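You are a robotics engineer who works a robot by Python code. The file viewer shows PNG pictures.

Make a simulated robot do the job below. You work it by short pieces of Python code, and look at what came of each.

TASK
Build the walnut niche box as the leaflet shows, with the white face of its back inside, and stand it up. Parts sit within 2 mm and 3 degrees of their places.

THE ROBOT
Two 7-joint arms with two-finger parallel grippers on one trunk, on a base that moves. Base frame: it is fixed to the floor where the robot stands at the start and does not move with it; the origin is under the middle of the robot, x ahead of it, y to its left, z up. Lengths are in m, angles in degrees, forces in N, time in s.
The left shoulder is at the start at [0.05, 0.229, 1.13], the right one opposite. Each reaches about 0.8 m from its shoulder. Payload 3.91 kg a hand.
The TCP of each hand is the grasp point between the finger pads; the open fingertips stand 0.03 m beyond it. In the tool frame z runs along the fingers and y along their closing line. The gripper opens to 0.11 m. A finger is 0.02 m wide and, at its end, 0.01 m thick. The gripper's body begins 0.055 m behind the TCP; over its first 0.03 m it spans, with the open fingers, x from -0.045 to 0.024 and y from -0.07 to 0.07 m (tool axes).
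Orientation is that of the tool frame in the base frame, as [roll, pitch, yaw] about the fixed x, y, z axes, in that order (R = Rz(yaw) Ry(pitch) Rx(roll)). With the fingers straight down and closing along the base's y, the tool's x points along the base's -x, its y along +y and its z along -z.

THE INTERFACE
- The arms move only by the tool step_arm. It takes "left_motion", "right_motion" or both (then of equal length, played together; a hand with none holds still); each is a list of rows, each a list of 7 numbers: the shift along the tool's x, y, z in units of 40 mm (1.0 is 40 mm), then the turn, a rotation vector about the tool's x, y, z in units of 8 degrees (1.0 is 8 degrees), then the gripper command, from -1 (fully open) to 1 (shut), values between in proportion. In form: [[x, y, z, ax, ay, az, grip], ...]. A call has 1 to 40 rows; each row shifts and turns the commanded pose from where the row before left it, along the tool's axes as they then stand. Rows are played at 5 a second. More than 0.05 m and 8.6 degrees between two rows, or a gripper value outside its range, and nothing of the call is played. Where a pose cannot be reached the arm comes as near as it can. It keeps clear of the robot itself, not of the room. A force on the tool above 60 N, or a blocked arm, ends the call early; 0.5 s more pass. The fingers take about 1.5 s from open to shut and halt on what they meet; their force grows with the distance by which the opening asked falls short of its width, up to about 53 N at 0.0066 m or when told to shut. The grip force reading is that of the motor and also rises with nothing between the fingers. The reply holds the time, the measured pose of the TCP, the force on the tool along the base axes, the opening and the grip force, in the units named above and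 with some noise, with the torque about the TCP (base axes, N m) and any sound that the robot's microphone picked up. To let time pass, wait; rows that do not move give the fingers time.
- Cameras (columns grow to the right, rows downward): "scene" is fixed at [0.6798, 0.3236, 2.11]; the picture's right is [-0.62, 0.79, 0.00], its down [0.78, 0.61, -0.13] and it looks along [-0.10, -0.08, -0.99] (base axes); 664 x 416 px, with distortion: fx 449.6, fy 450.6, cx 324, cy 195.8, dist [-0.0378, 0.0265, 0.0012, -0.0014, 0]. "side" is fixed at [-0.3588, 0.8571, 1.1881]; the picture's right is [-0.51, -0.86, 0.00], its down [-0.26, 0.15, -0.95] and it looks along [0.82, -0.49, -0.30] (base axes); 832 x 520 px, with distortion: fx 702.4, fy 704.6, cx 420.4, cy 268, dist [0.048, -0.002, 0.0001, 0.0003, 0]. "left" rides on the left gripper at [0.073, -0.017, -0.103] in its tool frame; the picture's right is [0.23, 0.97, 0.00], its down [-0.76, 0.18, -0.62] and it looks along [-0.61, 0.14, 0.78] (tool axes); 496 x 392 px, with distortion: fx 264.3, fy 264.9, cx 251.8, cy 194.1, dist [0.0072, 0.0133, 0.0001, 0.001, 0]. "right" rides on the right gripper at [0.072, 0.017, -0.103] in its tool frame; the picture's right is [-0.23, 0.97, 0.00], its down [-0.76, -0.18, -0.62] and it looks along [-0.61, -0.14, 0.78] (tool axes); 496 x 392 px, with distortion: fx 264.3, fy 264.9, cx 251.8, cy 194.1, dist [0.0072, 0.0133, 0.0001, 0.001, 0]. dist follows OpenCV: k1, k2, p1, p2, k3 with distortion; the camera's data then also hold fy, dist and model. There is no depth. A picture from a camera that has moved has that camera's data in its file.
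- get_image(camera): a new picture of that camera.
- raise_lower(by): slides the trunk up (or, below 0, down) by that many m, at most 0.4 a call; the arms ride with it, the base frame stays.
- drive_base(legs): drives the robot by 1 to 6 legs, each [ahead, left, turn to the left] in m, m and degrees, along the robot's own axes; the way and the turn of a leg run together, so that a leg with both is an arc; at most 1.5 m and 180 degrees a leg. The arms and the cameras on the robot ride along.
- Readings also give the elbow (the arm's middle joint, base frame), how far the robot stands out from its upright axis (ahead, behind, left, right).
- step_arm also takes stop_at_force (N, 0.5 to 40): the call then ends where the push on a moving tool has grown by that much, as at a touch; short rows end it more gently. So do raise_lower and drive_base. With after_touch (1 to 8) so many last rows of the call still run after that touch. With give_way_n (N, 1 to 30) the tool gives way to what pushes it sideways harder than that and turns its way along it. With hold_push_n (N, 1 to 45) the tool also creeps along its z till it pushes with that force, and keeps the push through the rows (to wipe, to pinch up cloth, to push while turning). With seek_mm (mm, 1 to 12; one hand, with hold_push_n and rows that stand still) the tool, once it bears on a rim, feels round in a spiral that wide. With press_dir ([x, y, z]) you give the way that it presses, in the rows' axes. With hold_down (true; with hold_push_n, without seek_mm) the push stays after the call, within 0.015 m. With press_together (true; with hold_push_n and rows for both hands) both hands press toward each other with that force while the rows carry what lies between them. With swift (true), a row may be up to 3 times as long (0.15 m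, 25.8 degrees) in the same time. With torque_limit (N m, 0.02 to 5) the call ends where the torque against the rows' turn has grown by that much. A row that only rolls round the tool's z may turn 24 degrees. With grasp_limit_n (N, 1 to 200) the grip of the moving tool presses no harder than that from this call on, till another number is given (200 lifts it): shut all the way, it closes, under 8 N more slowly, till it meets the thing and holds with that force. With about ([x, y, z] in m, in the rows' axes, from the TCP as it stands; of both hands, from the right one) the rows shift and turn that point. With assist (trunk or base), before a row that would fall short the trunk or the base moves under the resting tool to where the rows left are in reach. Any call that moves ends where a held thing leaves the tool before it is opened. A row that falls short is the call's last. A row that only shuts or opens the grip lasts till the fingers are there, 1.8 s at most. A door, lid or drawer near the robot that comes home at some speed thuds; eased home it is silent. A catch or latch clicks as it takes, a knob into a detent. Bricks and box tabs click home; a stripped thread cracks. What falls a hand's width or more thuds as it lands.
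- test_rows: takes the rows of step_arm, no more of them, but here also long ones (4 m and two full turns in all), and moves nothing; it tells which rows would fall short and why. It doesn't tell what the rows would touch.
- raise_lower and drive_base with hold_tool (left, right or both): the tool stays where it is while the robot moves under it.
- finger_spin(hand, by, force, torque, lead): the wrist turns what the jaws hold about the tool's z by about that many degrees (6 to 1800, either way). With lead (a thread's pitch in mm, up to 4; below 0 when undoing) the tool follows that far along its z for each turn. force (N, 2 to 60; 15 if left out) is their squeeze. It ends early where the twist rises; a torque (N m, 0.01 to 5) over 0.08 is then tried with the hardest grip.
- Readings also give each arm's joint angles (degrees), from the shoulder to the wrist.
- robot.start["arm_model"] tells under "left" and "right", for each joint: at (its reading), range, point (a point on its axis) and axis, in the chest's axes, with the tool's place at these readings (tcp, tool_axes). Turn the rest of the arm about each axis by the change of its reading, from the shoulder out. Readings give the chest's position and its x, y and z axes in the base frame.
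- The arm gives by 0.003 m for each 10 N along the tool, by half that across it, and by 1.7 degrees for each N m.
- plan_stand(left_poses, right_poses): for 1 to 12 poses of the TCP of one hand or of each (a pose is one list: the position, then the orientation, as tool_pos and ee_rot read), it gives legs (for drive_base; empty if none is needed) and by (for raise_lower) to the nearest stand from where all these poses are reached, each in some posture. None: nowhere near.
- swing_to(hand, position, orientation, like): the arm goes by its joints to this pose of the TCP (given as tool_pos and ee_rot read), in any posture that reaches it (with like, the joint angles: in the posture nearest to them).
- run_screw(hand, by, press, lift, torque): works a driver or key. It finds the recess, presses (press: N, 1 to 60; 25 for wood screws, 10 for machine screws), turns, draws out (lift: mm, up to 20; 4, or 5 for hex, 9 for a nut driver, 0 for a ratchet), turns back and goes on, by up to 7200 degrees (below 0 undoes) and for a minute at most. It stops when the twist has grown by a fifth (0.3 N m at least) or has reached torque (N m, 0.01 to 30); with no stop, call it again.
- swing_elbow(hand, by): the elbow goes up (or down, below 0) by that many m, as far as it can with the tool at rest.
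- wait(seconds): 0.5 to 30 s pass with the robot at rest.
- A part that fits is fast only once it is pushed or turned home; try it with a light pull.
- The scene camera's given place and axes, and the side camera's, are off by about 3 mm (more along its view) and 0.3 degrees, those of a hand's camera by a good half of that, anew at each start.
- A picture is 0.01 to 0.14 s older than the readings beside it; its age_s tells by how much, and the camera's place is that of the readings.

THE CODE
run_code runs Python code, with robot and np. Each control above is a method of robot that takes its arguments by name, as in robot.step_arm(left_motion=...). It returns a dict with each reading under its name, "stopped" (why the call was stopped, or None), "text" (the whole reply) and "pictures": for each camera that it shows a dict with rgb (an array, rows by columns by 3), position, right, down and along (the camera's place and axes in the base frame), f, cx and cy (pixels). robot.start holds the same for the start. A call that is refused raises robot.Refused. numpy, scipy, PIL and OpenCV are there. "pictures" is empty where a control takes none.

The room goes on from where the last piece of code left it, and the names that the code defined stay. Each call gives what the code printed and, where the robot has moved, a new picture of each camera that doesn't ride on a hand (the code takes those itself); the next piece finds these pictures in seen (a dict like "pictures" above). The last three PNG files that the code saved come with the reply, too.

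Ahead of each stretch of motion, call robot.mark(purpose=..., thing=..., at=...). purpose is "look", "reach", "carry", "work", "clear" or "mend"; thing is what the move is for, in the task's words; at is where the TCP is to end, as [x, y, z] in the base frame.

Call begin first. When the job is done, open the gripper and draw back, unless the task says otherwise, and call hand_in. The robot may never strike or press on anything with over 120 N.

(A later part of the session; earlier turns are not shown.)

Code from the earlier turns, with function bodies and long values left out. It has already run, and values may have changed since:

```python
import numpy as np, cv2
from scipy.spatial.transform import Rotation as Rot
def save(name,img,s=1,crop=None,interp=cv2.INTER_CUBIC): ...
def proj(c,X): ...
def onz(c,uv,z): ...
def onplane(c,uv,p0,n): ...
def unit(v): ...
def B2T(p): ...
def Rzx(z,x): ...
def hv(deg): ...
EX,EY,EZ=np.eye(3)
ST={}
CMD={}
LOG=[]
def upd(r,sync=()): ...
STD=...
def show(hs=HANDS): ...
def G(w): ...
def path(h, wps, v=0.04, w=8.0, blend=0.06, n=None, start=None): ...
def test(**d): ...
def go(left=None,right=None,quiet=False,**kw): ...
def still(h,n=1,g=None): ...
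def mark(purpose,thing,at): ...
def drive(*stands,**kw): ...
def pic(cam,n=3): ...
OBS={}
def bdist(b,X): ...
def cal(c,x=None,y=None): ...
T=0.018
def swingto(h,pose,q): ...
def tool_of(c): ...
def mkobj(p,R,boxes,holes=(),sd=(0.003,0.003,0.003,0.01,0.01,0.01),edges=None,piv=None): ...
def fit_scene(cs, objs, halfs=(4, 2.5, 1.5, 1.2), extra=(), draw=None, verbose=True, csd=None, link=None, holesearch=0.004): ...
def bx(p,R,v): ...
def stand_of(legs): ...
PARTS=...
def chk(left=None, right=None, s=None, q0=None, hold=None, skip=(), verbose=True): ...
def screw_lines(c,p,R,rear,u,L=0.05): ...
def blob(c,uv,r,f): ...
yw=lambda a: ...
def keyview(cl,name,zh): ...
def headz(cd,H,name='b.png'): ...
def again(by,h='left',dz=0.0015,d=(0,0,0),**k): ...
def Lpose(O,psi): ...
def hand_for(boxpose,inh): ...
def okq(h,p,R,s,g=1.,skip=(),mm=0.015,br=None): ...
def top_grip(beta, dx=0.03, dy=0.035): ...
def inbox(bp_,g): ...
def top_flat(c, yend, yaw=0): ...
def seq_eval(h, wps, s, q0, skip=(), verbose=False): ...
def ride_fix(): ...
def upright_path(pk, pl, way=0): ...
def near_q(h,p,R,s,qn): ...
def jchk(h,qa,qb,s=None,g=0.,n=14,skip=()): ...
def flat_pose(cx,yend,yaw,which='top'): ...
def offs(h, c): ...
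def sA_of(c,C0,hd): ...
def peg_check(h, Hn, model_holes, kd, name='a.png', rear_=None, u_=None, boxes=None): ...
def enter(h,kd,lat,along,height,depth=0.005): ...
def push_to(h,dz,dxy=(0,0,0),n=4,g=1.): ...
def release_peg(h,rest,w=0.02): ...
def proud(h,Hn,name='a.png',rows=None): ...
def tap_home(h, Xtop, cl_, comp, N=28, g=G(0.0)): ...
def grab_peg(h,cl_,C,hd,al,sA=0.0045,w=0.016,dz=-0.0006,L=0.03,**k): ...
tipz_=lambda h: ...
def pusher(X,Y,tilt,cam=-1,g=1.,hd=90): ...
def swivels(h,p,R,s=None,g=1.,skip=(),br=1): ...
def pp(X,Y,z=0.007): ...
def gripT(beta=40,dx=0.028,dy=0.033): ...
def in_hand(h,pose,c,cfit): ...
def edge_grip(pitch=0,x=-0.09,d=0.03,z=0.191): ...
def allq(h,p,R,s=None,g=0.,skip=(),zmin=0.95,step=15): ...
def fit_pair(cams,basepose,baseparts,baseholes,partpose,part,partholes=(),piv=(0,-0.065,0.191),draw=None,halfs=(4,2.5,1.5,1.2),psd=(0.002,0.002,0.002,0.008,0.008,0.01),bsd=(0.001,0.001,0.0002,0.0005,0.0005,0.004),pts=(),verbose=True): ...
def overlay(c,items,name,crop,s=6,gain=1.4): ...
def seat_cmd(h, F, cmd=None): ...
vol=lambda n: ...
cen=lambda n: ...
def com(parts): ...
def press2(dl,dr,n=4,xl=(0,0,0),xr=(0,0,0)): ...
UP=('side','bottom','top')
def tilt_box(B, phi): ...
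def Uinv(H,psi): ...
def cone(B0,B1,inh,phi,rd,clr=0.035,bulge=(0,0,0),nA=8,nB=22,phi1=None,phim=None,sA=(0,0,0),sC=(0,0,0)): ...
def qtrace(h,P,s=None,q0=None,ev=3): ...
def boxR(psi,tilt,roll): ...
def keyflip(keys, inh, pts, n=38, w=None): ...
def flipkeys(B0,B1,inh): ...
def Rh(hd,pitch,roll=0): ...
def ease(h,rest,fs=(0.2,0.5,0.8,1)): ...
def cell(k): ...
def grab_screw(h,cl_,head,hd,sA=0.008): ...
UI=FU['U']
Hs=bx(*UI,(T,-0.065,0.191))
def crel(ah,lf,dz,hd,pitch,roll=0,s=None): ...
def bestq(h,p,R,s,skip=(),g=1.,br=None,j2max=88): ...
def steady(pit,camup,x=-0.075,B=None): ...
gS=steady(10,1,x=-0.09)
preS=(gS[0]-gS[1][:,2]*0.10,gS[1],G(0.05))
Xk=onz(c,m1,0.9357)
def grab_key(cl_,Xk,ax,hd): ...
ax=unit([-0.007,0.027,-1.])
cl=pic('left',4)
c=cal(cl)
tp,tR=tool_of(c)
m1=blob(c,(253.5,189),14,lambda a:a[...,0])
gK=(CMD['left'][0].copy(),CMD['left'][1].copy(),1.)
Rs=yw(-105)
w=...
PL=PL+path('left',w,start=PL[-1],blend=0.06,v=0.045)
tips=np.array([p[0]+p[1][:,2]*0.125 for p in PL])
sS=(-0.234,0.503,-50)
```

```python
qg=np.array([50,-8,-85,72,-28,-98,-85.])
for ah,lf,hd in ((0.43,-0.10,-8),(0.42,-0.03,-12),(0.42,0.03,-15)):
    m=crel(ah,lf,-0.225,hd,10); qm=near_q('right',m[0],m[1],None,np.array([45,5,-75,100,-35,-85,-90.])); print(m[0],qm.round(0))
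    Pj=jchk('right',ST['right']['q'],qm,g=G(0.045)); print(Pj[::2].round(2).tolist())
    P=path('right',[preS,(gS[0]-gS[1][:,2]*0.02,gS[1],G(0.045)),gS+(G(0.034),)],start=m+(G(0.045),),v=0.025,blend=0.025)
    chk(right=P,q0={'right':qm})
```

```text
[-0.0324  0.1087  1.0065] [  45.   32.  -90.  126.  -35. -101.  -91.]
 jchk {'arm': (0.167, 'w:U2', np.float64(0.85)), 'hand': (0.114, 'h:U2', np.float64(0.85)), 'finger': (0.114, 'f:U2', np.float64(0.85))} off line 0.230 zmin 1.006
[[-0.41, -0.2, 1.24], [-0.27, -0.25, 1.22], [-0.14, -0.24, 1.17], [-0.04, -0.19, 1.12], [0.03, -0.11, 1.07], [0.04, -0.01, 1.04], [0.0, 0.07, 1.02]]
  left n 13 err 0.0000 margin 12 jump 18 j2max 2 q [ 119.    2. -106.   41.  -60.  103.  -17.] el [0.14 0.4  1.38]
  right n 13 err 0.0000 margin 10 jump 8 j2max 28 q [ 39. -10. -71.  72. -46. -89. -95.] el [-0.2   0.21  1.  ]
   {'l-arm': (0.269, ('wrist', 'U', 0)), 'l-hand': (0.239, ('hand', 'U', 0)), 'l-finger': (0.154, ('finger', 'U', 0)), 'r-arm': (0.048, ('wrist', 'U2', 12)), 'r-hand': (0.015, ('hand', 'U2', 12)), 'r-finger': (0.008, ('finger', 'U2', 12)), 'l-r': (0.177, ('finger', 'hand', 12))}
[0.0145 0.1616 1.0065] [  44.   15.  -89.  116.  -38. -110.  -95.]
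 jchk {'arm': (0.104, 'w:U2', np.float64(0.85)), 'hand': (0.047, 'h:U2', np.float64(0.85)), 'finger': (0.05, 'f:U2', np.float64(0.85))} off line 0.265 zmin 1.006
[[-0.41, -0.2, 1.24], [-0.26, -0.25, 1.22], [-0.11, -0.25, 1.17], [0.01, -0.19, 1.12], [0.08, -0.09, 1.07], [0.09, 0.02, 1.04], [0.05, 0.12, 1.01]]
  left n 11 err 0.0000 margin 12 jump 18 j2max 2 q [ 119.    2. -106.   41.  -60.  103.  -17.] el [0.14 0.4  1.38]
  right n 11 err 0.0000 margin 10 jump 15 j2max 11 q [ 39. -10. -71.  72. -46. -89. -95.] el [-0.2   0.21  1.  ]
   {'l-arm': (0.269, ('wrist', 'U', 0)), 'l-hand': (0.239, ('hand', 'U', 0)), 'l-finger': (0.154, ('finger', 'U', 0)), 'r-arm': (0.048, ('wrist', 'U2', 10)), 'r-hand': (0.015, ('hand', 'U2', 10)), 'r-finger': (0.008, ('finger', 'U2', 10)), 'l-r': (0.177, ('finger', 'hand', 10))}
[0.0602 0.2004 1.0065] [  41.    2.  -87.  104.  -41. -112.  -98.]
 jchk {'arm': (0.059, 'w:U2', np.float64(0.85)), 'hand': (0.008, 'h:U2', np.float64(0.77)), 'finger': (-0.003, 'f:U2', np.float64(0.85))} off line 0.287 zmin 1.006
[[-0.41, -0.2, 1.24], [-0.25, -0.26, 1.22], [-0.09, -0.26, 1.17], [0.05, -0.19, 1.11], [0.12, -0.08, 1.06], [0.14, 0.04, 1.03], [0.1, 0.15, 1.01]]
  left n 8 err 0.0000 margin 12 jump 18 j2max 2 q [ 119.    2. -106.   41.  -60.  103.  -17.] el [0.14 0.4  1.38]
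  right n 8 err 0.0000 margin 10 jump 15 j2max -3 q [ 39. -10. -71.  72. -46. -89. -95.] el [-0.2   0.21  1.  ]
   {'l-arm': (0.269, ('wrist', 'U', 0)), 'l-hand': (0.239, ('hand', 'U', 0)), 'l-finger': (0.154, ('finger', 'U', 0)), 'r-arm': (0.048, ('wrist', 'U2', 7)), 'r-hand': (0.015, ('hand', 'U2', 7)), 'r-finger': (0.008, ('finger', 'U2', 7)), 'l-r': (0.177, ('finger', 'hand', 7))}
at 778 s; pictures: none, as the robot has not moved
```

```python
m=crel(0.47,-0.17,-0.2,5,12); qm=near_q('right',m[0],m[1],None,np.array([50,35,-85,110,-35,-70,-85.])); print(m[0],qm.round(0))
Pj=jchk('right',ST['right']['q'],qm,g=G(0.045))
v1=crel(0.455,0.0,-0.23,-3,10)
P=path('right',[v1+(G(0.05),),preS,(gS[0]-gS[1][:,2]*0.02,gS[1],G(0.045)),gS+(G(0.034),)],start=m+(G(0.045),),v=0.028,blend=0.025)
chk(right=P,q0={'right':qm}); qtrace('right',P,q0=qm,ev=2)
```

```text
[-0.0599  0.0329  1.0316] [ 50.  55. -84. 131. -24. -71. -88.]
 jchk {'arm': (0.244, 'w:U2', np.float64(0.92)), 'hand': (0.19, 'h:U', np.float64(0.92)), 'finger': (0.185, 'f:U2', np.float64(0.92))} off line 0.166 zmin 1.031
  left n 15 err 0.0000 margin 12 jump 18 j2max 2 q [ 119.    2. -106.   41.  -60.  103.  -17.] el [0.14 0.4  1.38]
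  right n 15 err 0.0000 margin 10 jump 8 j2max 52 q [ 39. -10. -71.  72. -46. -89. -95.] el [-0.2   0.21  1.  ]
   {'l-arm': (0.269, ('wrist', 'U', 0)), 'l-hand': (0.239, ('hand', 'U', 0)), 'l-finger': (0.154, ('finger', 'U', 0)), 'r-arm': (0.048, ('wrist', 'U2', 14)), 'r-hand': (0.015, ('hand', 'U2', 14)), 'r-finger': (0.008, ('finger', 'U2', 14)), 'l-r': (0.177, ('finger', 'hand', 14))}
    0 [-0.051  0.042  1.029] pitch 12 [ 50.  52. -84. 131. -24. -74. -90.] 0.000 [-0.45  0.04  1.1 ]
    2 [-0.014  0.079  1.02 ] pitch 11 [ 47.  39. -84. 127. -28. -83. -93.] 0.000 [-0.39  0.06  1.06]
    4 [0.022 0.116 1.011] pitch 11 [ 43.  27. -83. 120. -33. -90. -97.] 0.000 [-0.34  0.08  1.03]
    6 [0.059 0.154 1.002] pitch 10 [  40.   14.  -82.  111.  -38.  -94. -100.] 0.000 [-0.29  0.13  1.  ]
    8 [0.093 0.194 0.996] pitch 10 [  31.   -1.  -76.   98.  -50.  -96. -104.] 0.000 [-0.25  0.2   0.97]
    10 [0.124 0.217 0.99 ] pitch 10 [  28.  -13.  -73.   84.  -57.  -97. -102.] 0.000 [-0.22  0.26  0.97]
    12 [0.144 0.174 0.981] pitch 10 [ 35. -11. -72.  78. -51. -93. -98.] 0.000 [-0.2   0.23  0.99]
    14 [0.159 0.138 0.974] pitch 10 [ 39. -10. -71.  72. -46. -89. -95.] 0.000 [-0.2   0.21  1.  ]
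at 778 s; pictures: none, as the robot has not moved
```

```python
mark('reach','box',gS[0]); r=swingto('right',m,qm)
P=path('right',[v1+(G(0.05),),preS,(gS[0]-gS[1][:,2]*0.075,gS[1],G(0.05))],v=0.03,blend=0.025)
if not r['stopped'] and test(right=P+path('right',[gS],start=P[-1])):
    r=go(right=P+[P[-1]]); cr=pic('right'); cl=pic('left',4); cd=pic('side'); cs=pic('scene')
    Um=mkobj(*UI,[PARTS[n] for n in UP],piv=(T,-0.065,0.191),sd=(0.001,0.001,0.0003,0.001,0.001,0.005))
    FU,cc=fit_scene([cr,cl,cd,cs],{'U':Um},halfs=(5,3,2,1.5),draw=['a.png','b.png',None,None]); print(bx(*FU['U'],(T,-0.065,0.191)))
```

```text
t 781.9 stopped None chest [-0.2338  0.5016  1.2309] head -49.6 {'stops so far': 2}
  right p [-0.0605  0.033   1.032 ] z [ 0.696 -0.688 -0.206] x [ 0.148 -0.143  0.979] err mm [-0.6  0.2  0.4] deg [-0.2  0.  -0. ]
     F [0.1 0.4 0.4] M [0.   0.   0.01] w 0.0447 gf 0.1 q [ 49.  55. -83. 132. -24. -71. -89.] el [-0.464  0.046  1.112]
test(14 rows): every row is in reach
t 784.6 stopped None chest [-0.2337  0.5017  1.2304] head -49.6 {"right joints allow a turn about the tool's z of": [60.0, -120.0], 'stops so far': 2}
  right p [0.1314 0.2053 0.9875] z [ 0.381 -0.909 -0.17 ] x [ 0.068 -0.156  0.985] err mm [ 0.2 -0.5  0.3] deg [-0.2  0.   0.2]
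     F [ 0.3 -0.   1.2] M [0.03 0.02 0.01] w 0.0497 gf 0.2 q [  38.  -10.  -80.   82.  -45. -102.  -96.] el [-0.197  0.219  0.997]
U moved [-0.   0.5 -0.1] [-0.02  0.07  0.11] sd [0.4 0.5 0.3] [0.05 0.04 0.04]
 cams [('right', [0.7, -0.6, 0.3]), ('left', [-1.0, 0.1, 0.8]), ('side', [-0.5, 0.0, -0.5]), ('scene', [0.9, 0.3, 0.5])]
 fits [('right', 'U', 77, 0.4), ('left', 'U', 71, 0.7), ('side', 'U', 56, 0.4), ('scene', 'U', 39, 1.0)]
[0.1711 0.1103 1.082 ]
at 785 s; pictures: scene, side, a.png, b.png
```

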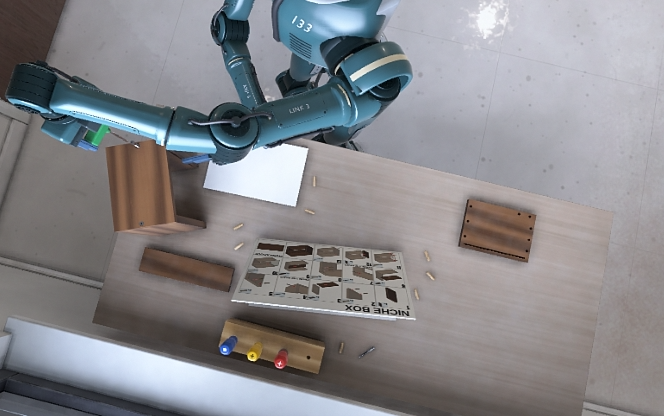

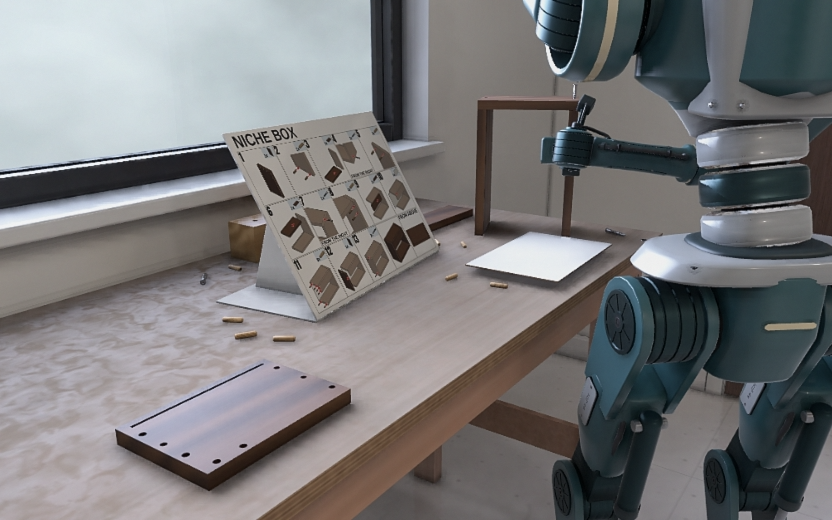

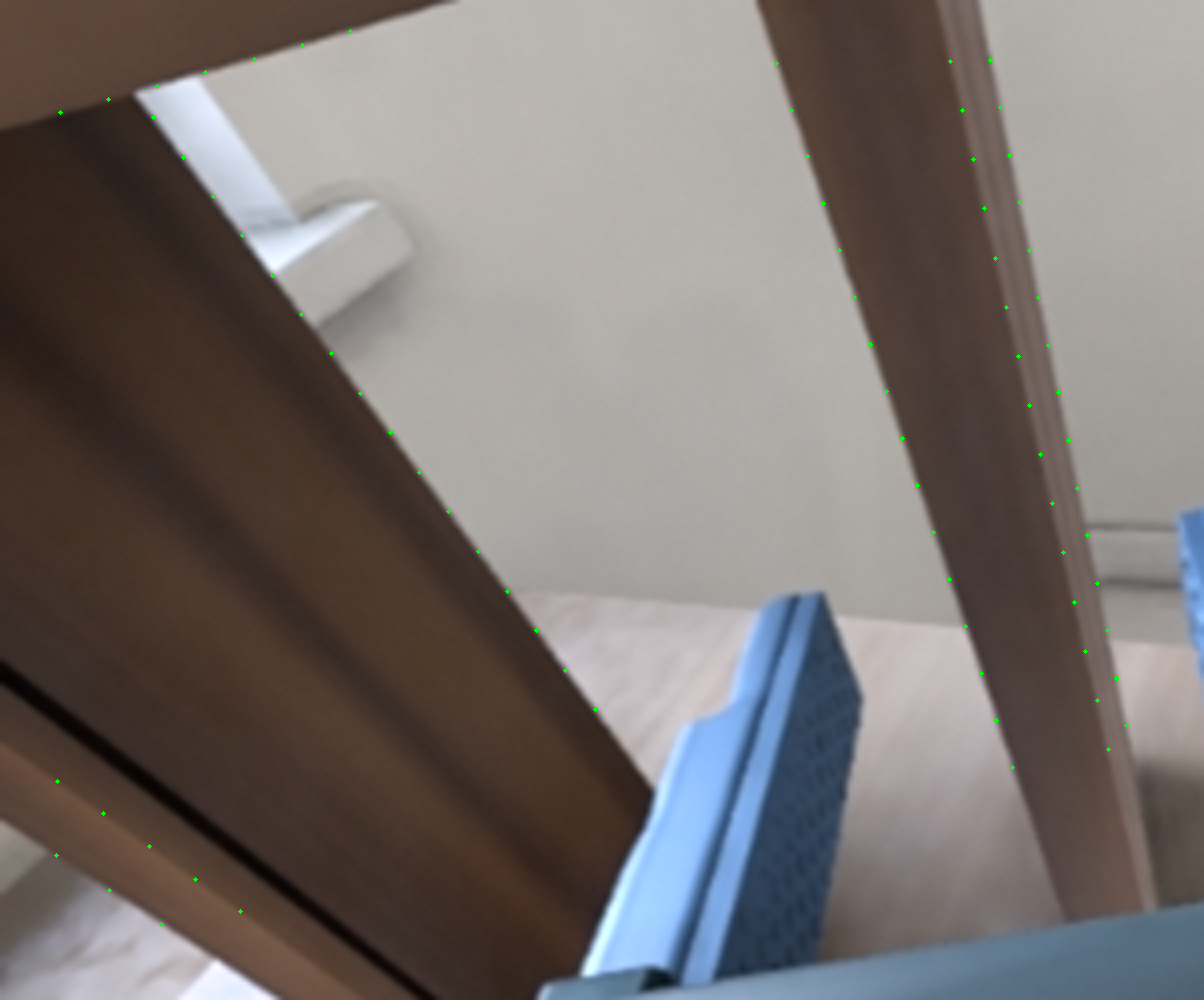

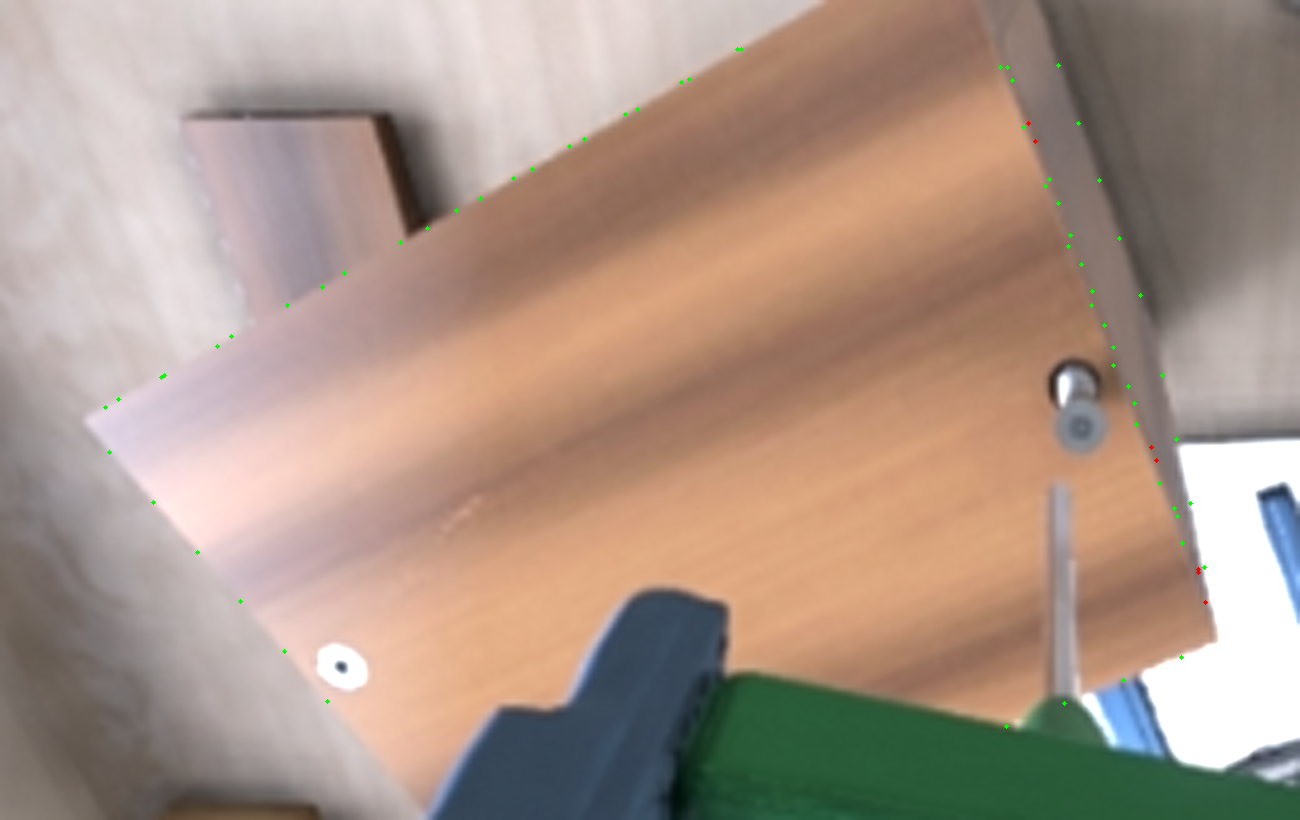

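```python
UI=FU['U']; Hs=bx(*UI,(T,-0.065,0.191)); c=cal(cl); tp,tR=tool_of(c)
save('a.png',cl['rgb'],16,crop=(230,58,280,120))
for v in (100,105,110,120,130):
    row=cl['rgb'][v,238:264]; sat=row[:,0]-row[:,2]; w_=np.clip(np.median(sat)-sat,0,None); w_=np.where(w_>0.3*w_.max(),w_,0); uc=238+(w_*np.arange(26)).sum()/w_.sum()
    X=onplane(c,[uc,v],tp+tR@[-0.002,0,0],tR[:,0]); print(v,round(uc,2),tR.T@(X-tp))
print(proj(c,tp+tR@np.array([-0.002,-0.001,0.1248])))
```

```text
100 251.5 [-0.002   0.0002  0.1189]
105 251.54 [-0.002   0.0003  0.1073]
110 251.64 [-0.002   0.0004  0.0967]
120 252.43 [-0.002   0.001   0.0781]
130 252.45 [-0.002   0.0009  0.0616]
[250.1163  97.2507]
at 785 s; pictures: a.png
```

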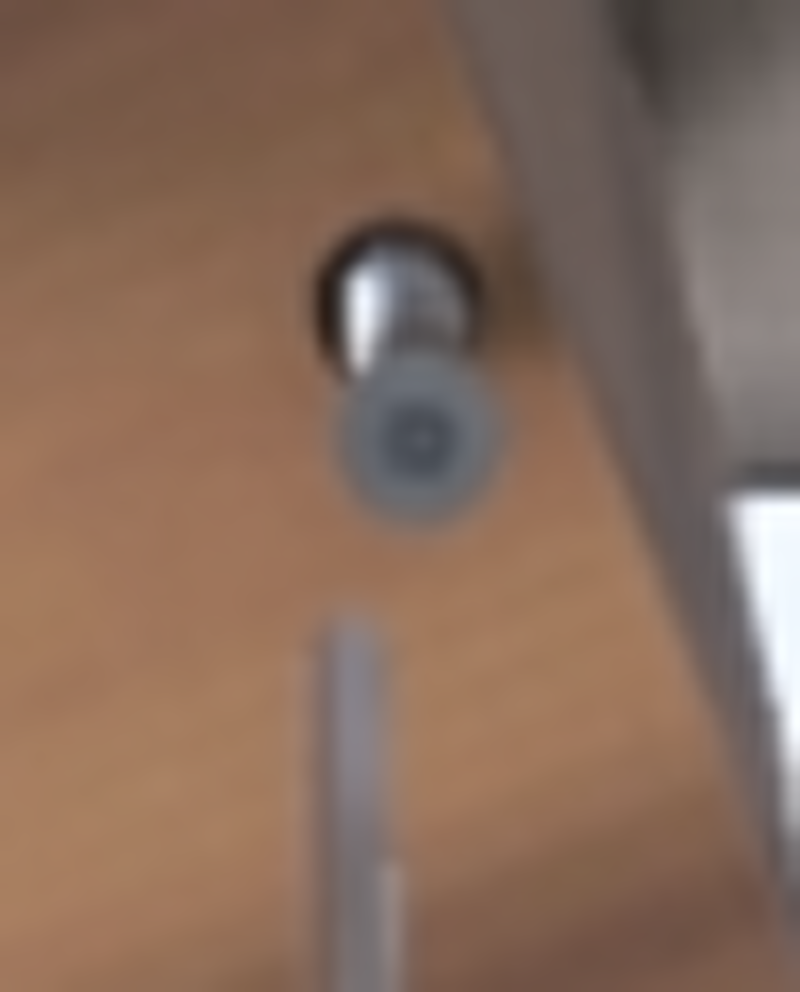

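```python
tipK=tR.T@(onplane(c,[251.5,97.9],tp+tR@[0,0,0.1243],tR[:,2])-tp); print(tipK)
Hh=onz(c,np.array([255.75,85.0]),1.1125); print('head',Hh,'hole',onz(c,np.array([230+398/16-0.5,58+302/16-0.5]),1.0823))
Rm=Rot.from_matrix([tR,ST['left']['R']]).mean().as_matrix(); dR=CMD['left'][1]@Rm.T
d=Hh+EZ*0.007-(tp+tR@tipK); print(d)
Rn=dR@Rs; pn=CMD['left'][0]+d+(tR@tipK-Rs@tipK)
gS=steady(10,1,x=-0.09); gc=gS[0]+offs('right',cr)-(cc[0]['position']-cal(cr)['position'])
PR=path('right',[(gc-gS[1][:,2]*0.02,gS[1],G(0.042)),(gc,gS[1],G(0.032))],v=0.022,blend=0.01); PR+=[(gc,gS[1],1.)]*3
PL=path('left',[(pn,Rn,1.)],n=5)
if test(left=PL,right=PR):
    mark('reach','box',gc); r=go(left=PL,right=PR)
    cl=pic('left',4); f,c,tip,tR=keyview(cl,'a.png',1.1125); print(tip)
```

```text
[-0.0021  0.0002  0.1243]
head [0.1708 0.1091 1.1125] hole [0.1717 0.1095 1.0823]
[-0.004  -0.0022 -0.0211]
test(8 rows): every row is in reach
t 787.1 stopped None chest [-0.234   0.5014  1.2304] head -49.6 {'left_mean force': [-0.35, -0.22, -0.11], 'right_mean force': [-1.1, -1.53, 0.54], "left joints allow a turn about the tool's z of": [160.0, -190.0], "right joints allow a turn about the tool's z of": [120.0, -130.0], 'stops so far': 2}
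  left p [0.1693 0.1073 1.2451] z [ 0.001  0.005 -1.   ] x [-0.255 -0.967 -0.005] err mm [ 1.5  0.1 -0.1] deg [0.4 0.  0.7]
     F [-0.3 -0.3 -1.2] M [ 0.   -0.01  0.02] w 0.0751 gf 53.0 q [111.   4. -88.  44. -77. 107. -13.] el [0.16  0.393 1.341]
  right p [0.162  0.1339 0.9722] z [ 0.376 -0.911 -0.172] x [ 0.068 -0.158  0.985] err mm [ 0.2 -0.   0.4] deg [-0.1 -0.  -0.2]
     F [-1.6 -1.1  0.3] M [-0.04  0.03  0.  ] w 0.018 gf 52.8 q [ 42.  -9. -76.  72. -41. -91. -92.] el [-0.193  0.199  1.01 ]
[0.171  0.1085 1.1199]
at 787 s; pictures: scene, side, a.png
```

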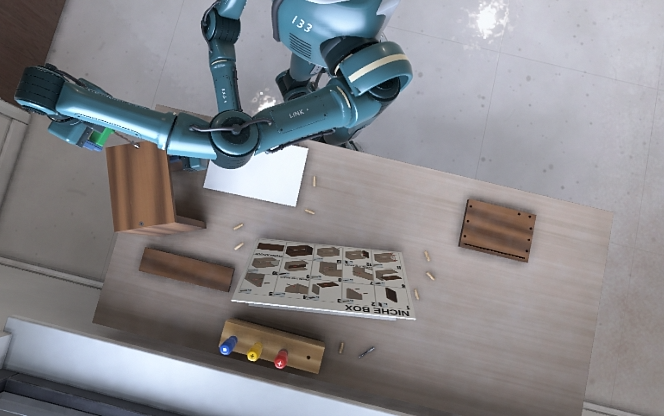

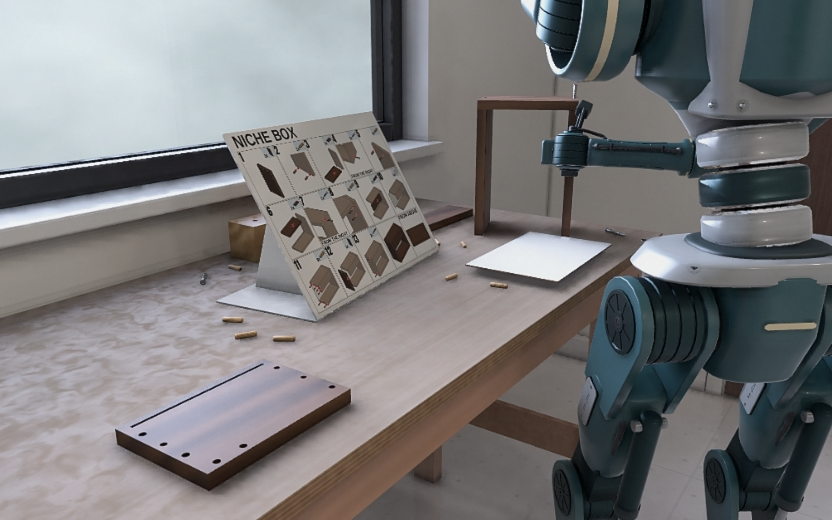

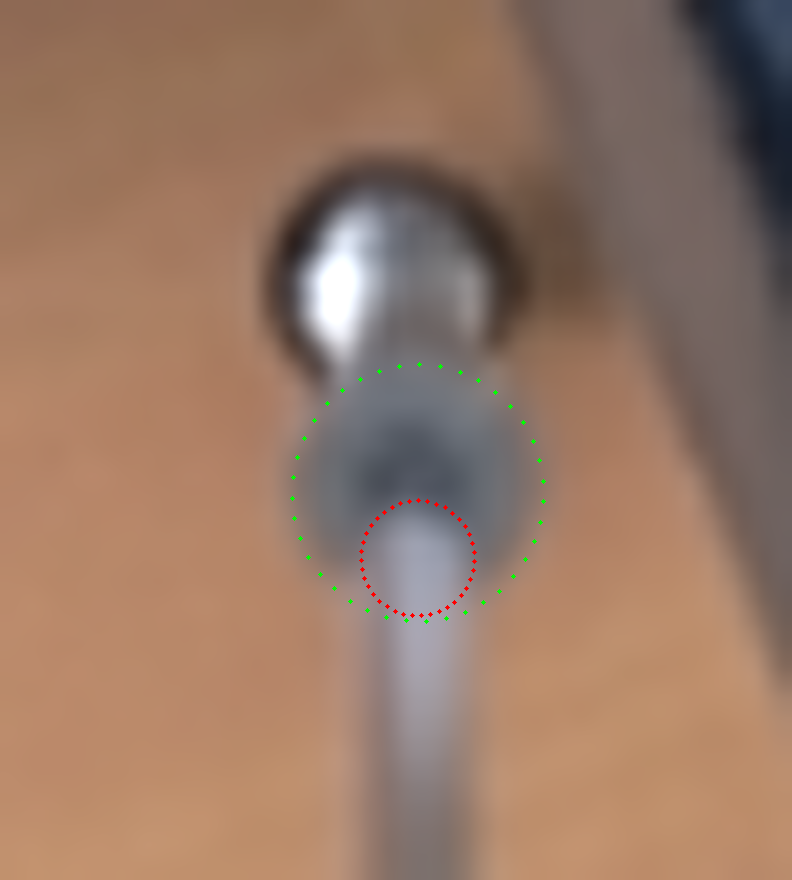

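```python
for L_ in LOG:
    if 'turned' in L_: print(L_['time_s'],{k:v for k,v in L_.items() if k not in STD},L_['stopped'],B2T(L_['left_tool_pos'])[2].round(4))
mark('work','screw',CMD['left'][0]-EZ*0.037)
t0=ST['raw']['time_s']; r=robot.run_screw(hand='left',by=3400,press=25,lift=5); upd(r,sync=('left',)); print({k:v for k,v in r.items() if k not in STD},r['time_s']-t0); show()
cl,cd=pic('left',4),pic('side',4); f,c,tip,tR=keyview(cl,'a.png',(ST['left']['p']+ST['left']['R']@tipK)[2]-0.002); headz(cd,Hs); print(tip)
```

```text
208.9 {'stops so far': 1, 'turned': 602.0} None 1.234
261.5 {'stops so far': 1, 'turned': 751.0} None 1.2286
318.5 {'stops so far': 1, 'turned': 740.0} None 1.2221
381.8 {'left_mean force': [0.12, 0.01, 2.97], 'right_mean force': [-0.38, -1.18, 3.37], 'stops so far': 1, 'turned': 505.0} the bit has found no recess 1.2152
445.1 {'left_mean force': [0.33, -0.02, 3.58], 'right_mean force': [0.32, -0.78, 3.53], 'stops so far': 1, 'turned': 495.0} the bit has found no recess 1.2103
505.9 {'stops so far': 1, 'turned': 137.0} None 1.2131
566.9 {'stops so far': 1, 'turned': 375.0} None 1.2087
588.5 {'stops so far': 1, 'turned': 95.0} the bit has left its recess 1.2024
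{'stops so far': 2, 'turned': 844.0} 66.10000000000002
t 853.2 stopped None chest [-0.2334  0.5015  1.2336] head -49.6 {'stops so far': 2, 'turned': 844.0}
  left p [0.1722 0.1109 1.2346] z [-0.022  0.023 -1.   ] x [-0.776  0.63   0.031] err mm [0. 0. 0.] deg [0. 0. 0.]
     F [ 0.2 -0.2 -0.6] M [-0.   -0.01  0.  ] w 0.0751 gf 52.4 q [ 108.    5.  -84.   46.  -80.  109. -126.] el [0.171 0.391 1.332]
  right p [0.1619 0.1343 0.9722] z [ 0.372 -0.912 -0.172] x [ 0.068 -0.158  0.985] err mm [0.2 0.3 0.4] deg [-0.1 -0.  -0.4]
     F [-3.3 -0.3  0.1] M [-0.    0.01 -0.04] w 0.018 gf 53.3 q [ 42.  -9. -76.  71. -41. -91. -92.] el [-0.19   0.2    1.011]
[0.1716 0.1117 1.1108]
at 853 s; pictures: scene, side, a.png, b.png
```

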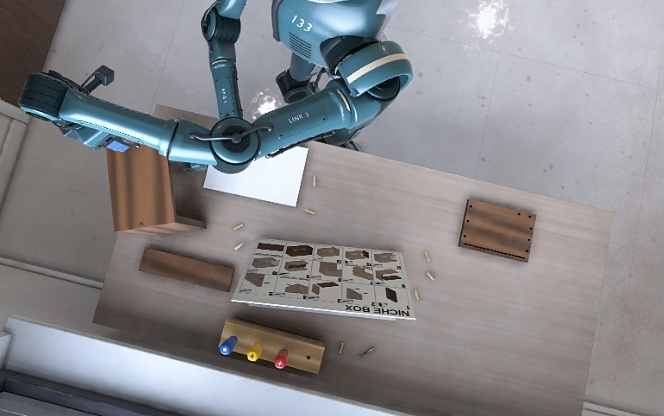

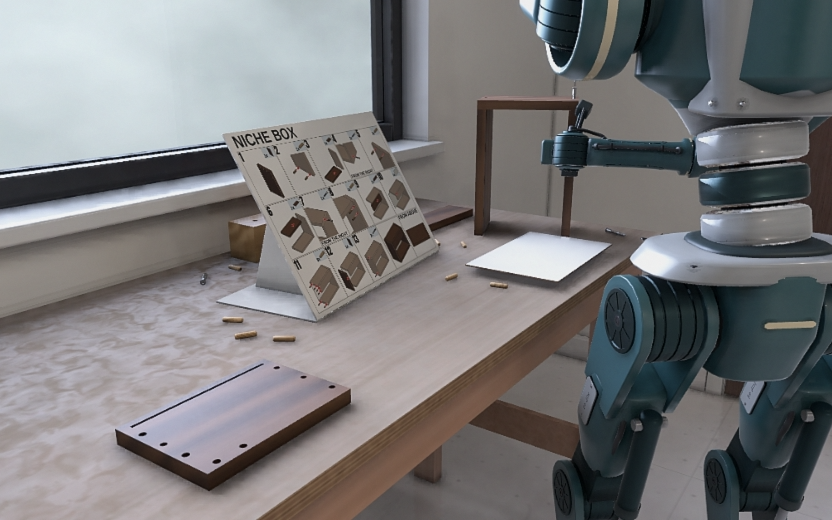

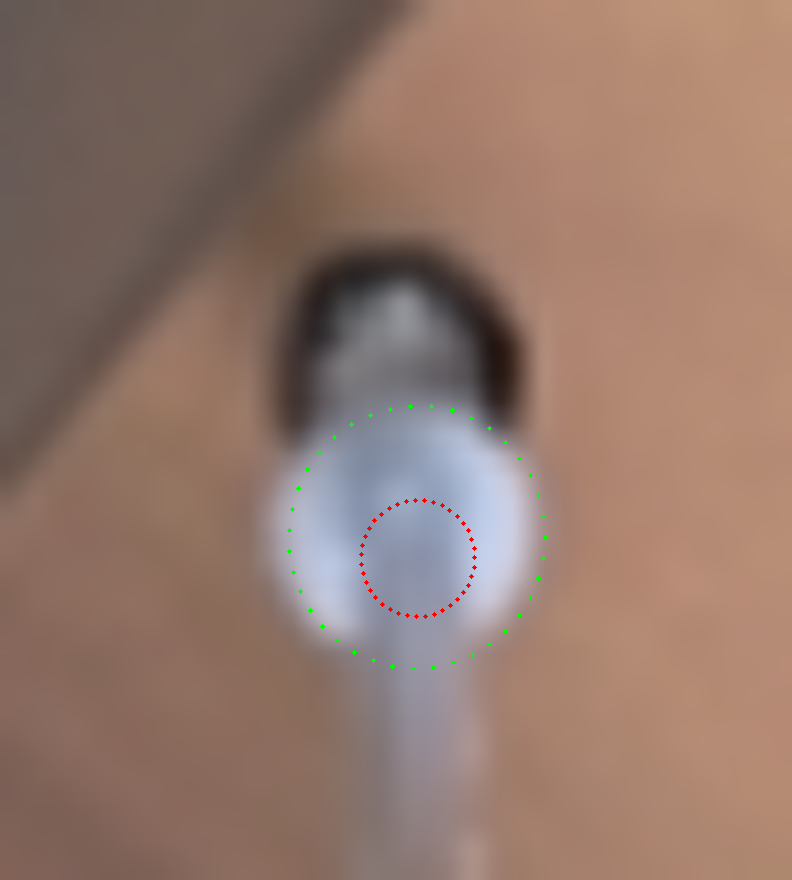

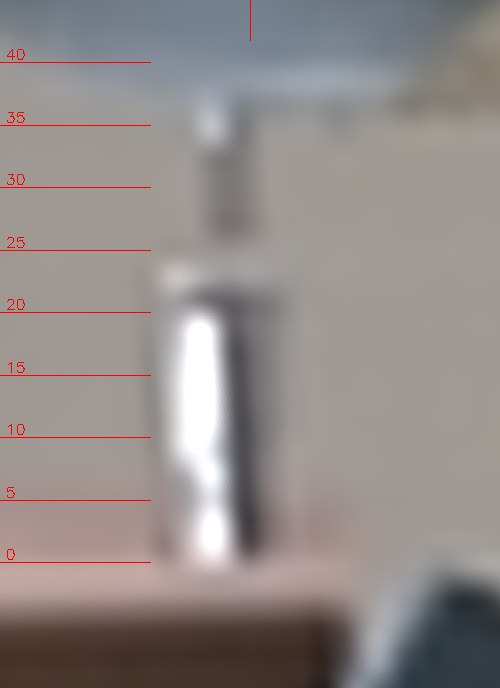

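```python
def scr_view():
    cl,cd=pic('left',4),pic('side',4); z=(ST['left']['p']+ST['left']['R']@tipK)[2]; f,c,tip,tR=keyview(cl,'a.png',z-0.003); headz(cd,Hs); print('tip',tip); return cl,cd,f,c,tip
r=again(2600); cl,cd,f,c,tip=scr_view()
```

```text
{'stops so far': 2, 'turned': 922.0} stopped None dt 61 tip [0.1719 0.1142 1.102 ] z [-0.018  0.026 -0.999] q [ 107.    6.  -84.   48.  -82.  109. -132.] w 0.0751 F other [-0.9  1.3  0.2]
tip [0.1711 0.1125 1.1007]
at 915 s; pictures: scene, side, a.png, b.png
```

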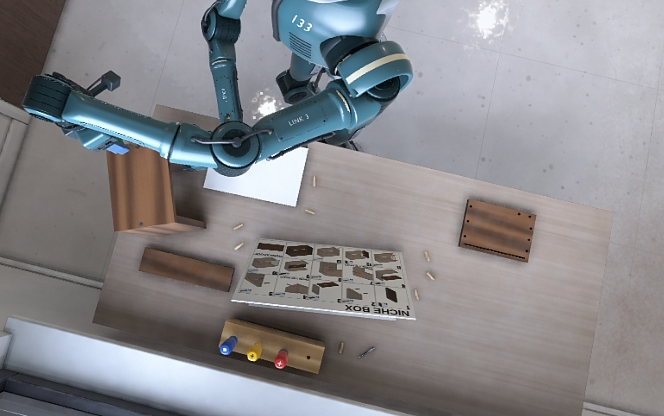

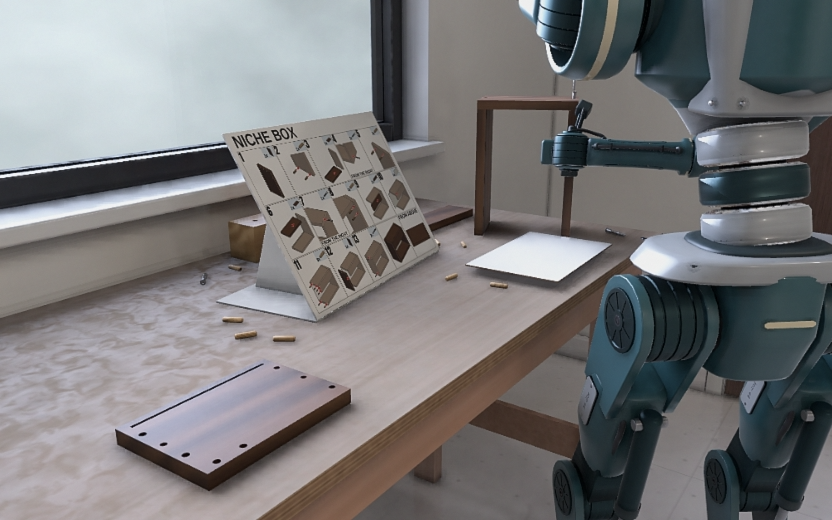

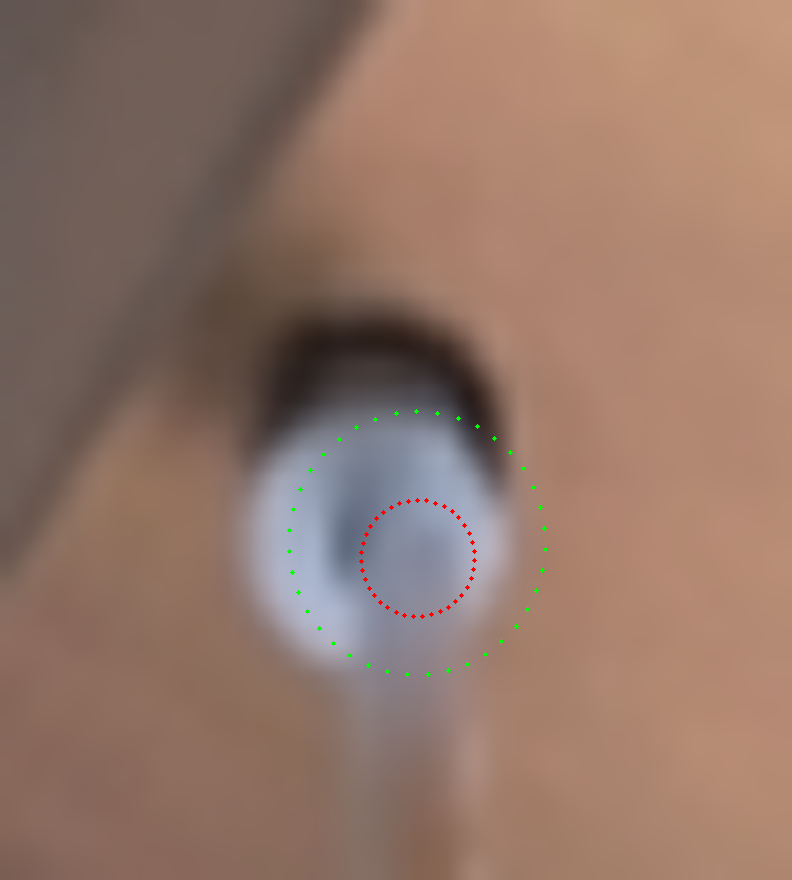

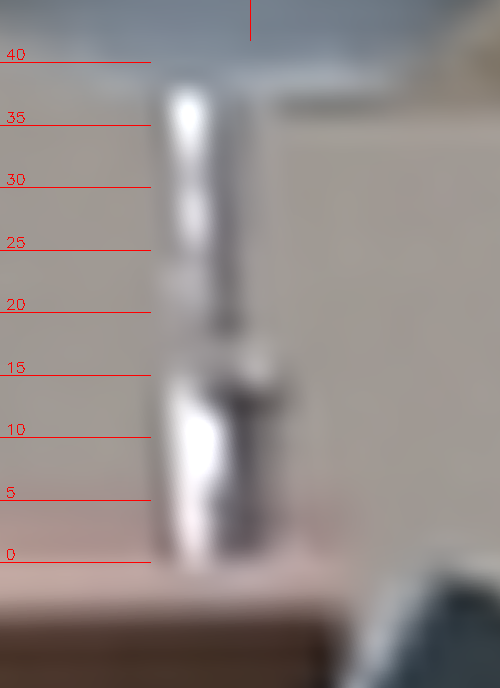

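```python
Hh=onz(c,f(373,540),1.0823+0.0162); d=(Hh-tip)*[1,1,0]; print(d)
r=again(1900,d=d,dz=0.002); cl,cd,f,c,tip=scr_view()
```

```text
[-0.001  -0.0014 -0.    ]
{'stops so far': 2, 'turned': 680.0} stopped None dt 52 tip [0.1711 0.1129 1.0959] z [-0.014  0.024 -1.   ] q [ 106.    7.  -85.   50.  -81.  107. -137.] w 0.0751 F other [-3.  -0.6 -0.3]
tip [0.1701 0.112  1.0953]
at 967 s; pictures: scene, side, a.png, b.png
```

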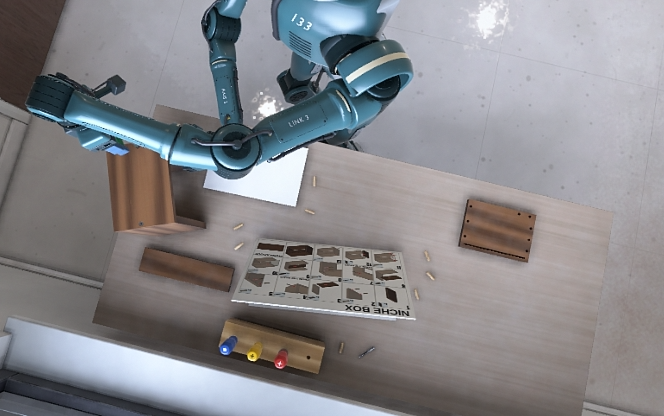

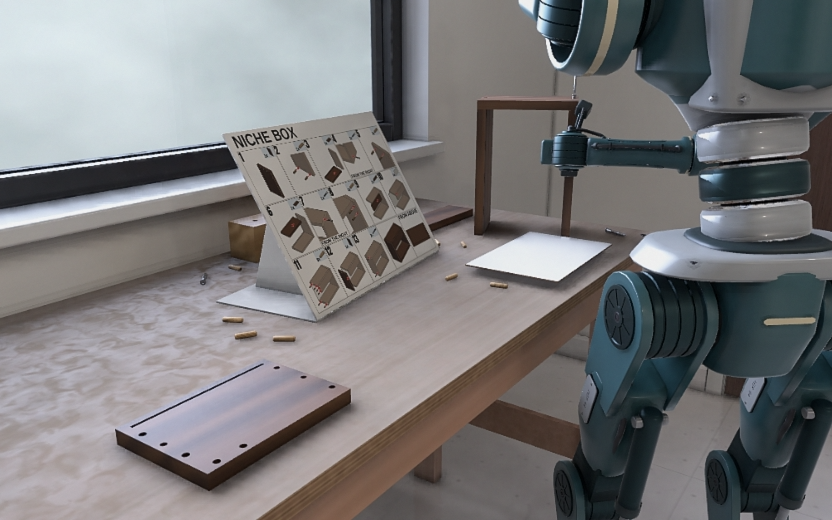

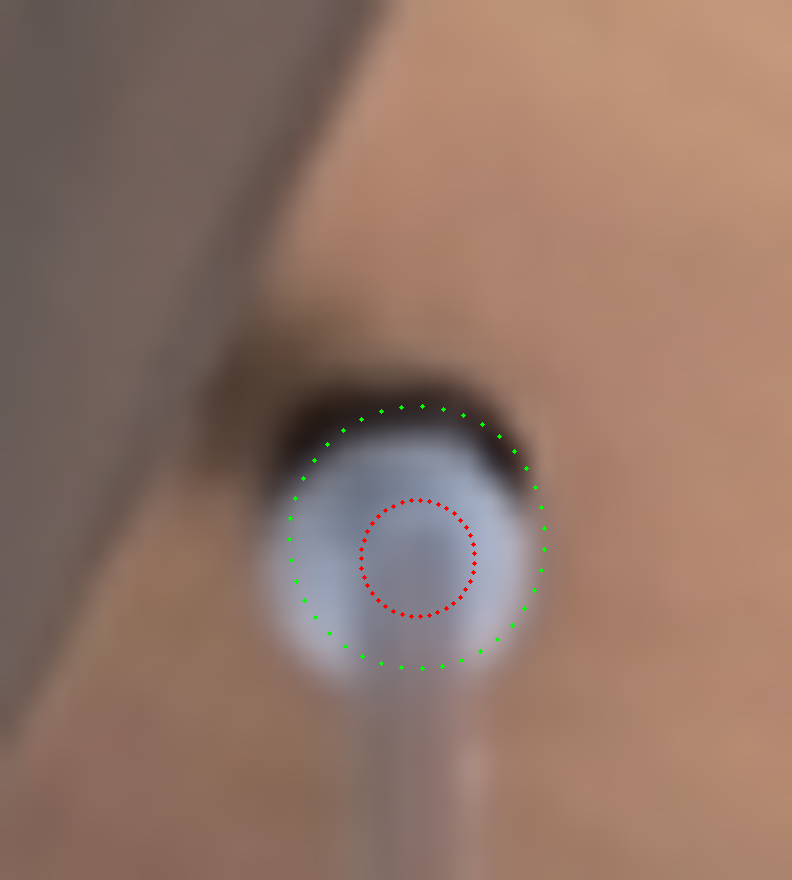

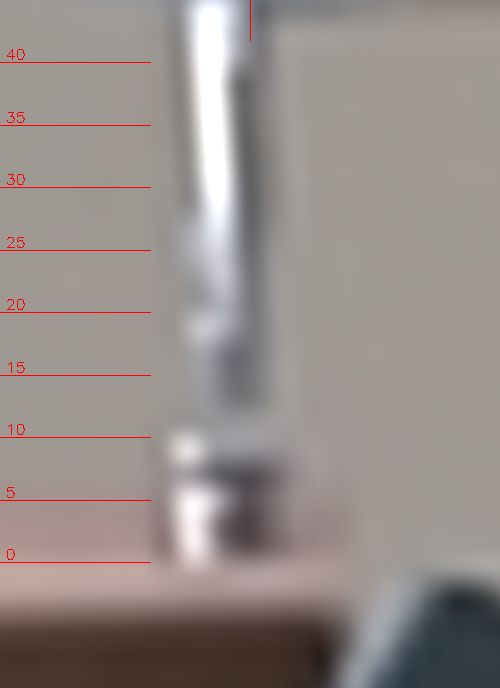

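```python
Hh=onz(c,f(398,560),1.0823+0.0105); d=(Hh-tip)*[1,1,0]; print(d)
r=again(1100,d=d,dz=0.002); cl,cd,f,c,tip=scr_view()
```

```text
[ 0.0002 -0.0011 -0.    ]
{'stops so far': 2, 'turned': 737.0} stopped None dt 52 tip [0.1708 0.1129 1.0902] z [-0.017  0.026 -1.   ] q [ 105.    6.  -82.   50.  -84.  108. -135.] w 0.0751 F other [-1.6  0.5  0.6]
tip [0.1711 0.1112 1.0906]
at 1020 s; pictures: scene, side, a.png, b.png
```

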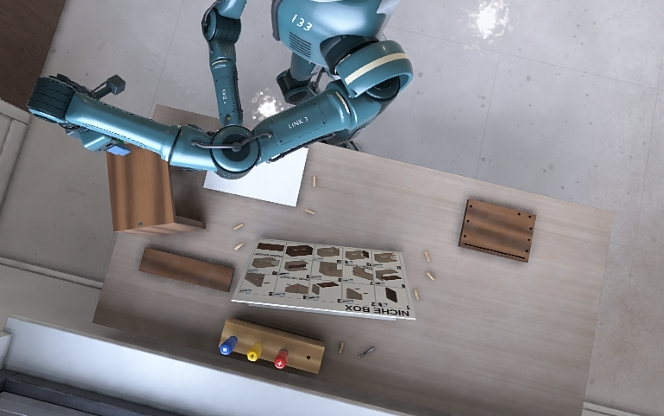

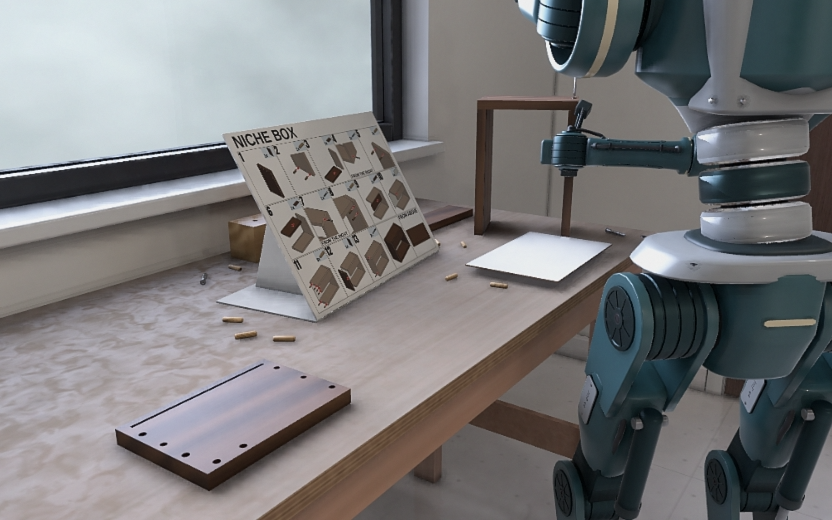

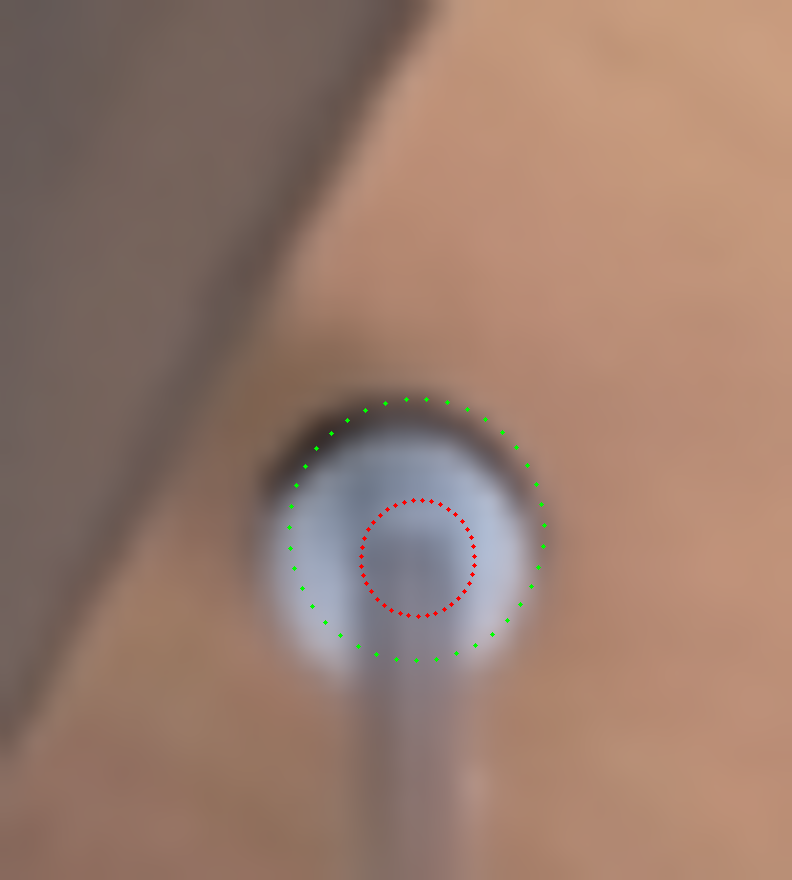

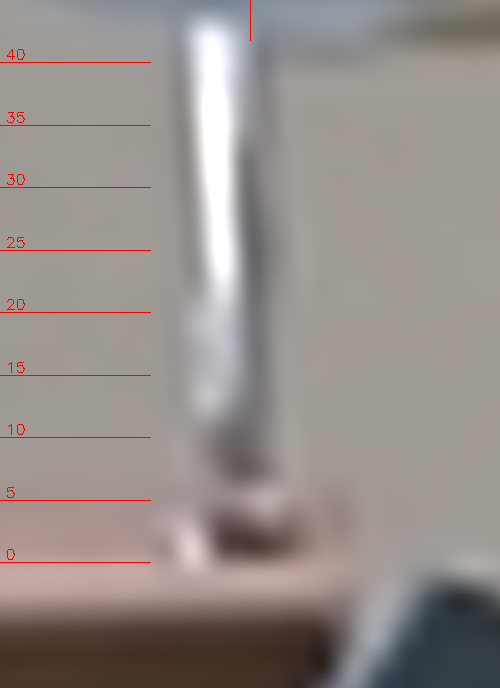

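```python
Hh=onz(c,f(398,556),1.0823+0.0042); d=(Hh-tip)*[1,1,0]; print(d)
r=again(600,d=d,dz=0.002,torque=1.8); show(); cl,cd,f,c,tip=scr_view(); print(r['text'][-400:])
```

```text
[ 0.0005 -0.0013 -0.    ]
{'stops so far': 2, 'turned': 395.0} stopped the twist has grown dt 63 tip [0.1705 0.1114 1.0826] z [-0.012  0.018 -1.   ] q [ 104.    7.  -83.   52.  -84.  107. -112.] w 0.0751 F other [ 0.2 -1.5  0.2]
t 1083.4 stopped the twist has grown chest [-0.233   0.501   1.2353] head -49.7 {'stops so far': 2, 'turned': 395.0}
  left p [0.17   0.1099 1.2069] z [-0.012  0.018 -1.   ] x [-0.881  0.474  0.019] err mm [0. 0. 0.] deg [0. 0. 0.]
     F [1.5 0.7 1.6] M [ 0.08 -0.19 -0.13] w 0.0751 gf 52.3 q [ 104.    7.  -83.   52.  -84.  107. -112.] el [0.182 0.397 1.313]
  right p [0.163  0.1347 0.9714] z [ 0.376 -0.911 -0.172] x [ 0.066 -0.159  0.985] err mm [ 1.3  0.8 -0.4] deg [-0.1 -0.1 -0.2]
     F [ 0.2 -1.5  0.2] M [ 0.03  0.09 -0.15] w 0.018 gf 52.8 q [ 42.  -9. -76.  71. -42. -91. -91.] el [-0.189  0.203  1.012]
tip [0.1706 0.1106 1.0805]
[42.3, -9.0, -75.7, 70.7, -41.5, -90.9, -91.1]
right_elbow: [0.3853, -0.2453, 1.0122]
trunk travel left (down, up): [-0.456, 0.047]
robot x, y, heading: [0.2219, 0.0089, -24.8]
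stands out: [0.613, 0.295, 0.315, 0.295]
chest position: [0.2202, 0.007, 1.2353]
chest axes: [[0.9079, -0.4191, -0.0001], [0.4191, 0.9079, 0.0], [0.0001, 0.0, 1.0]]
stops so far: 2
turned: 395.0
stopped: the twist has grown
at 1083 s; pictures: scene, side, a.png, b.png
```

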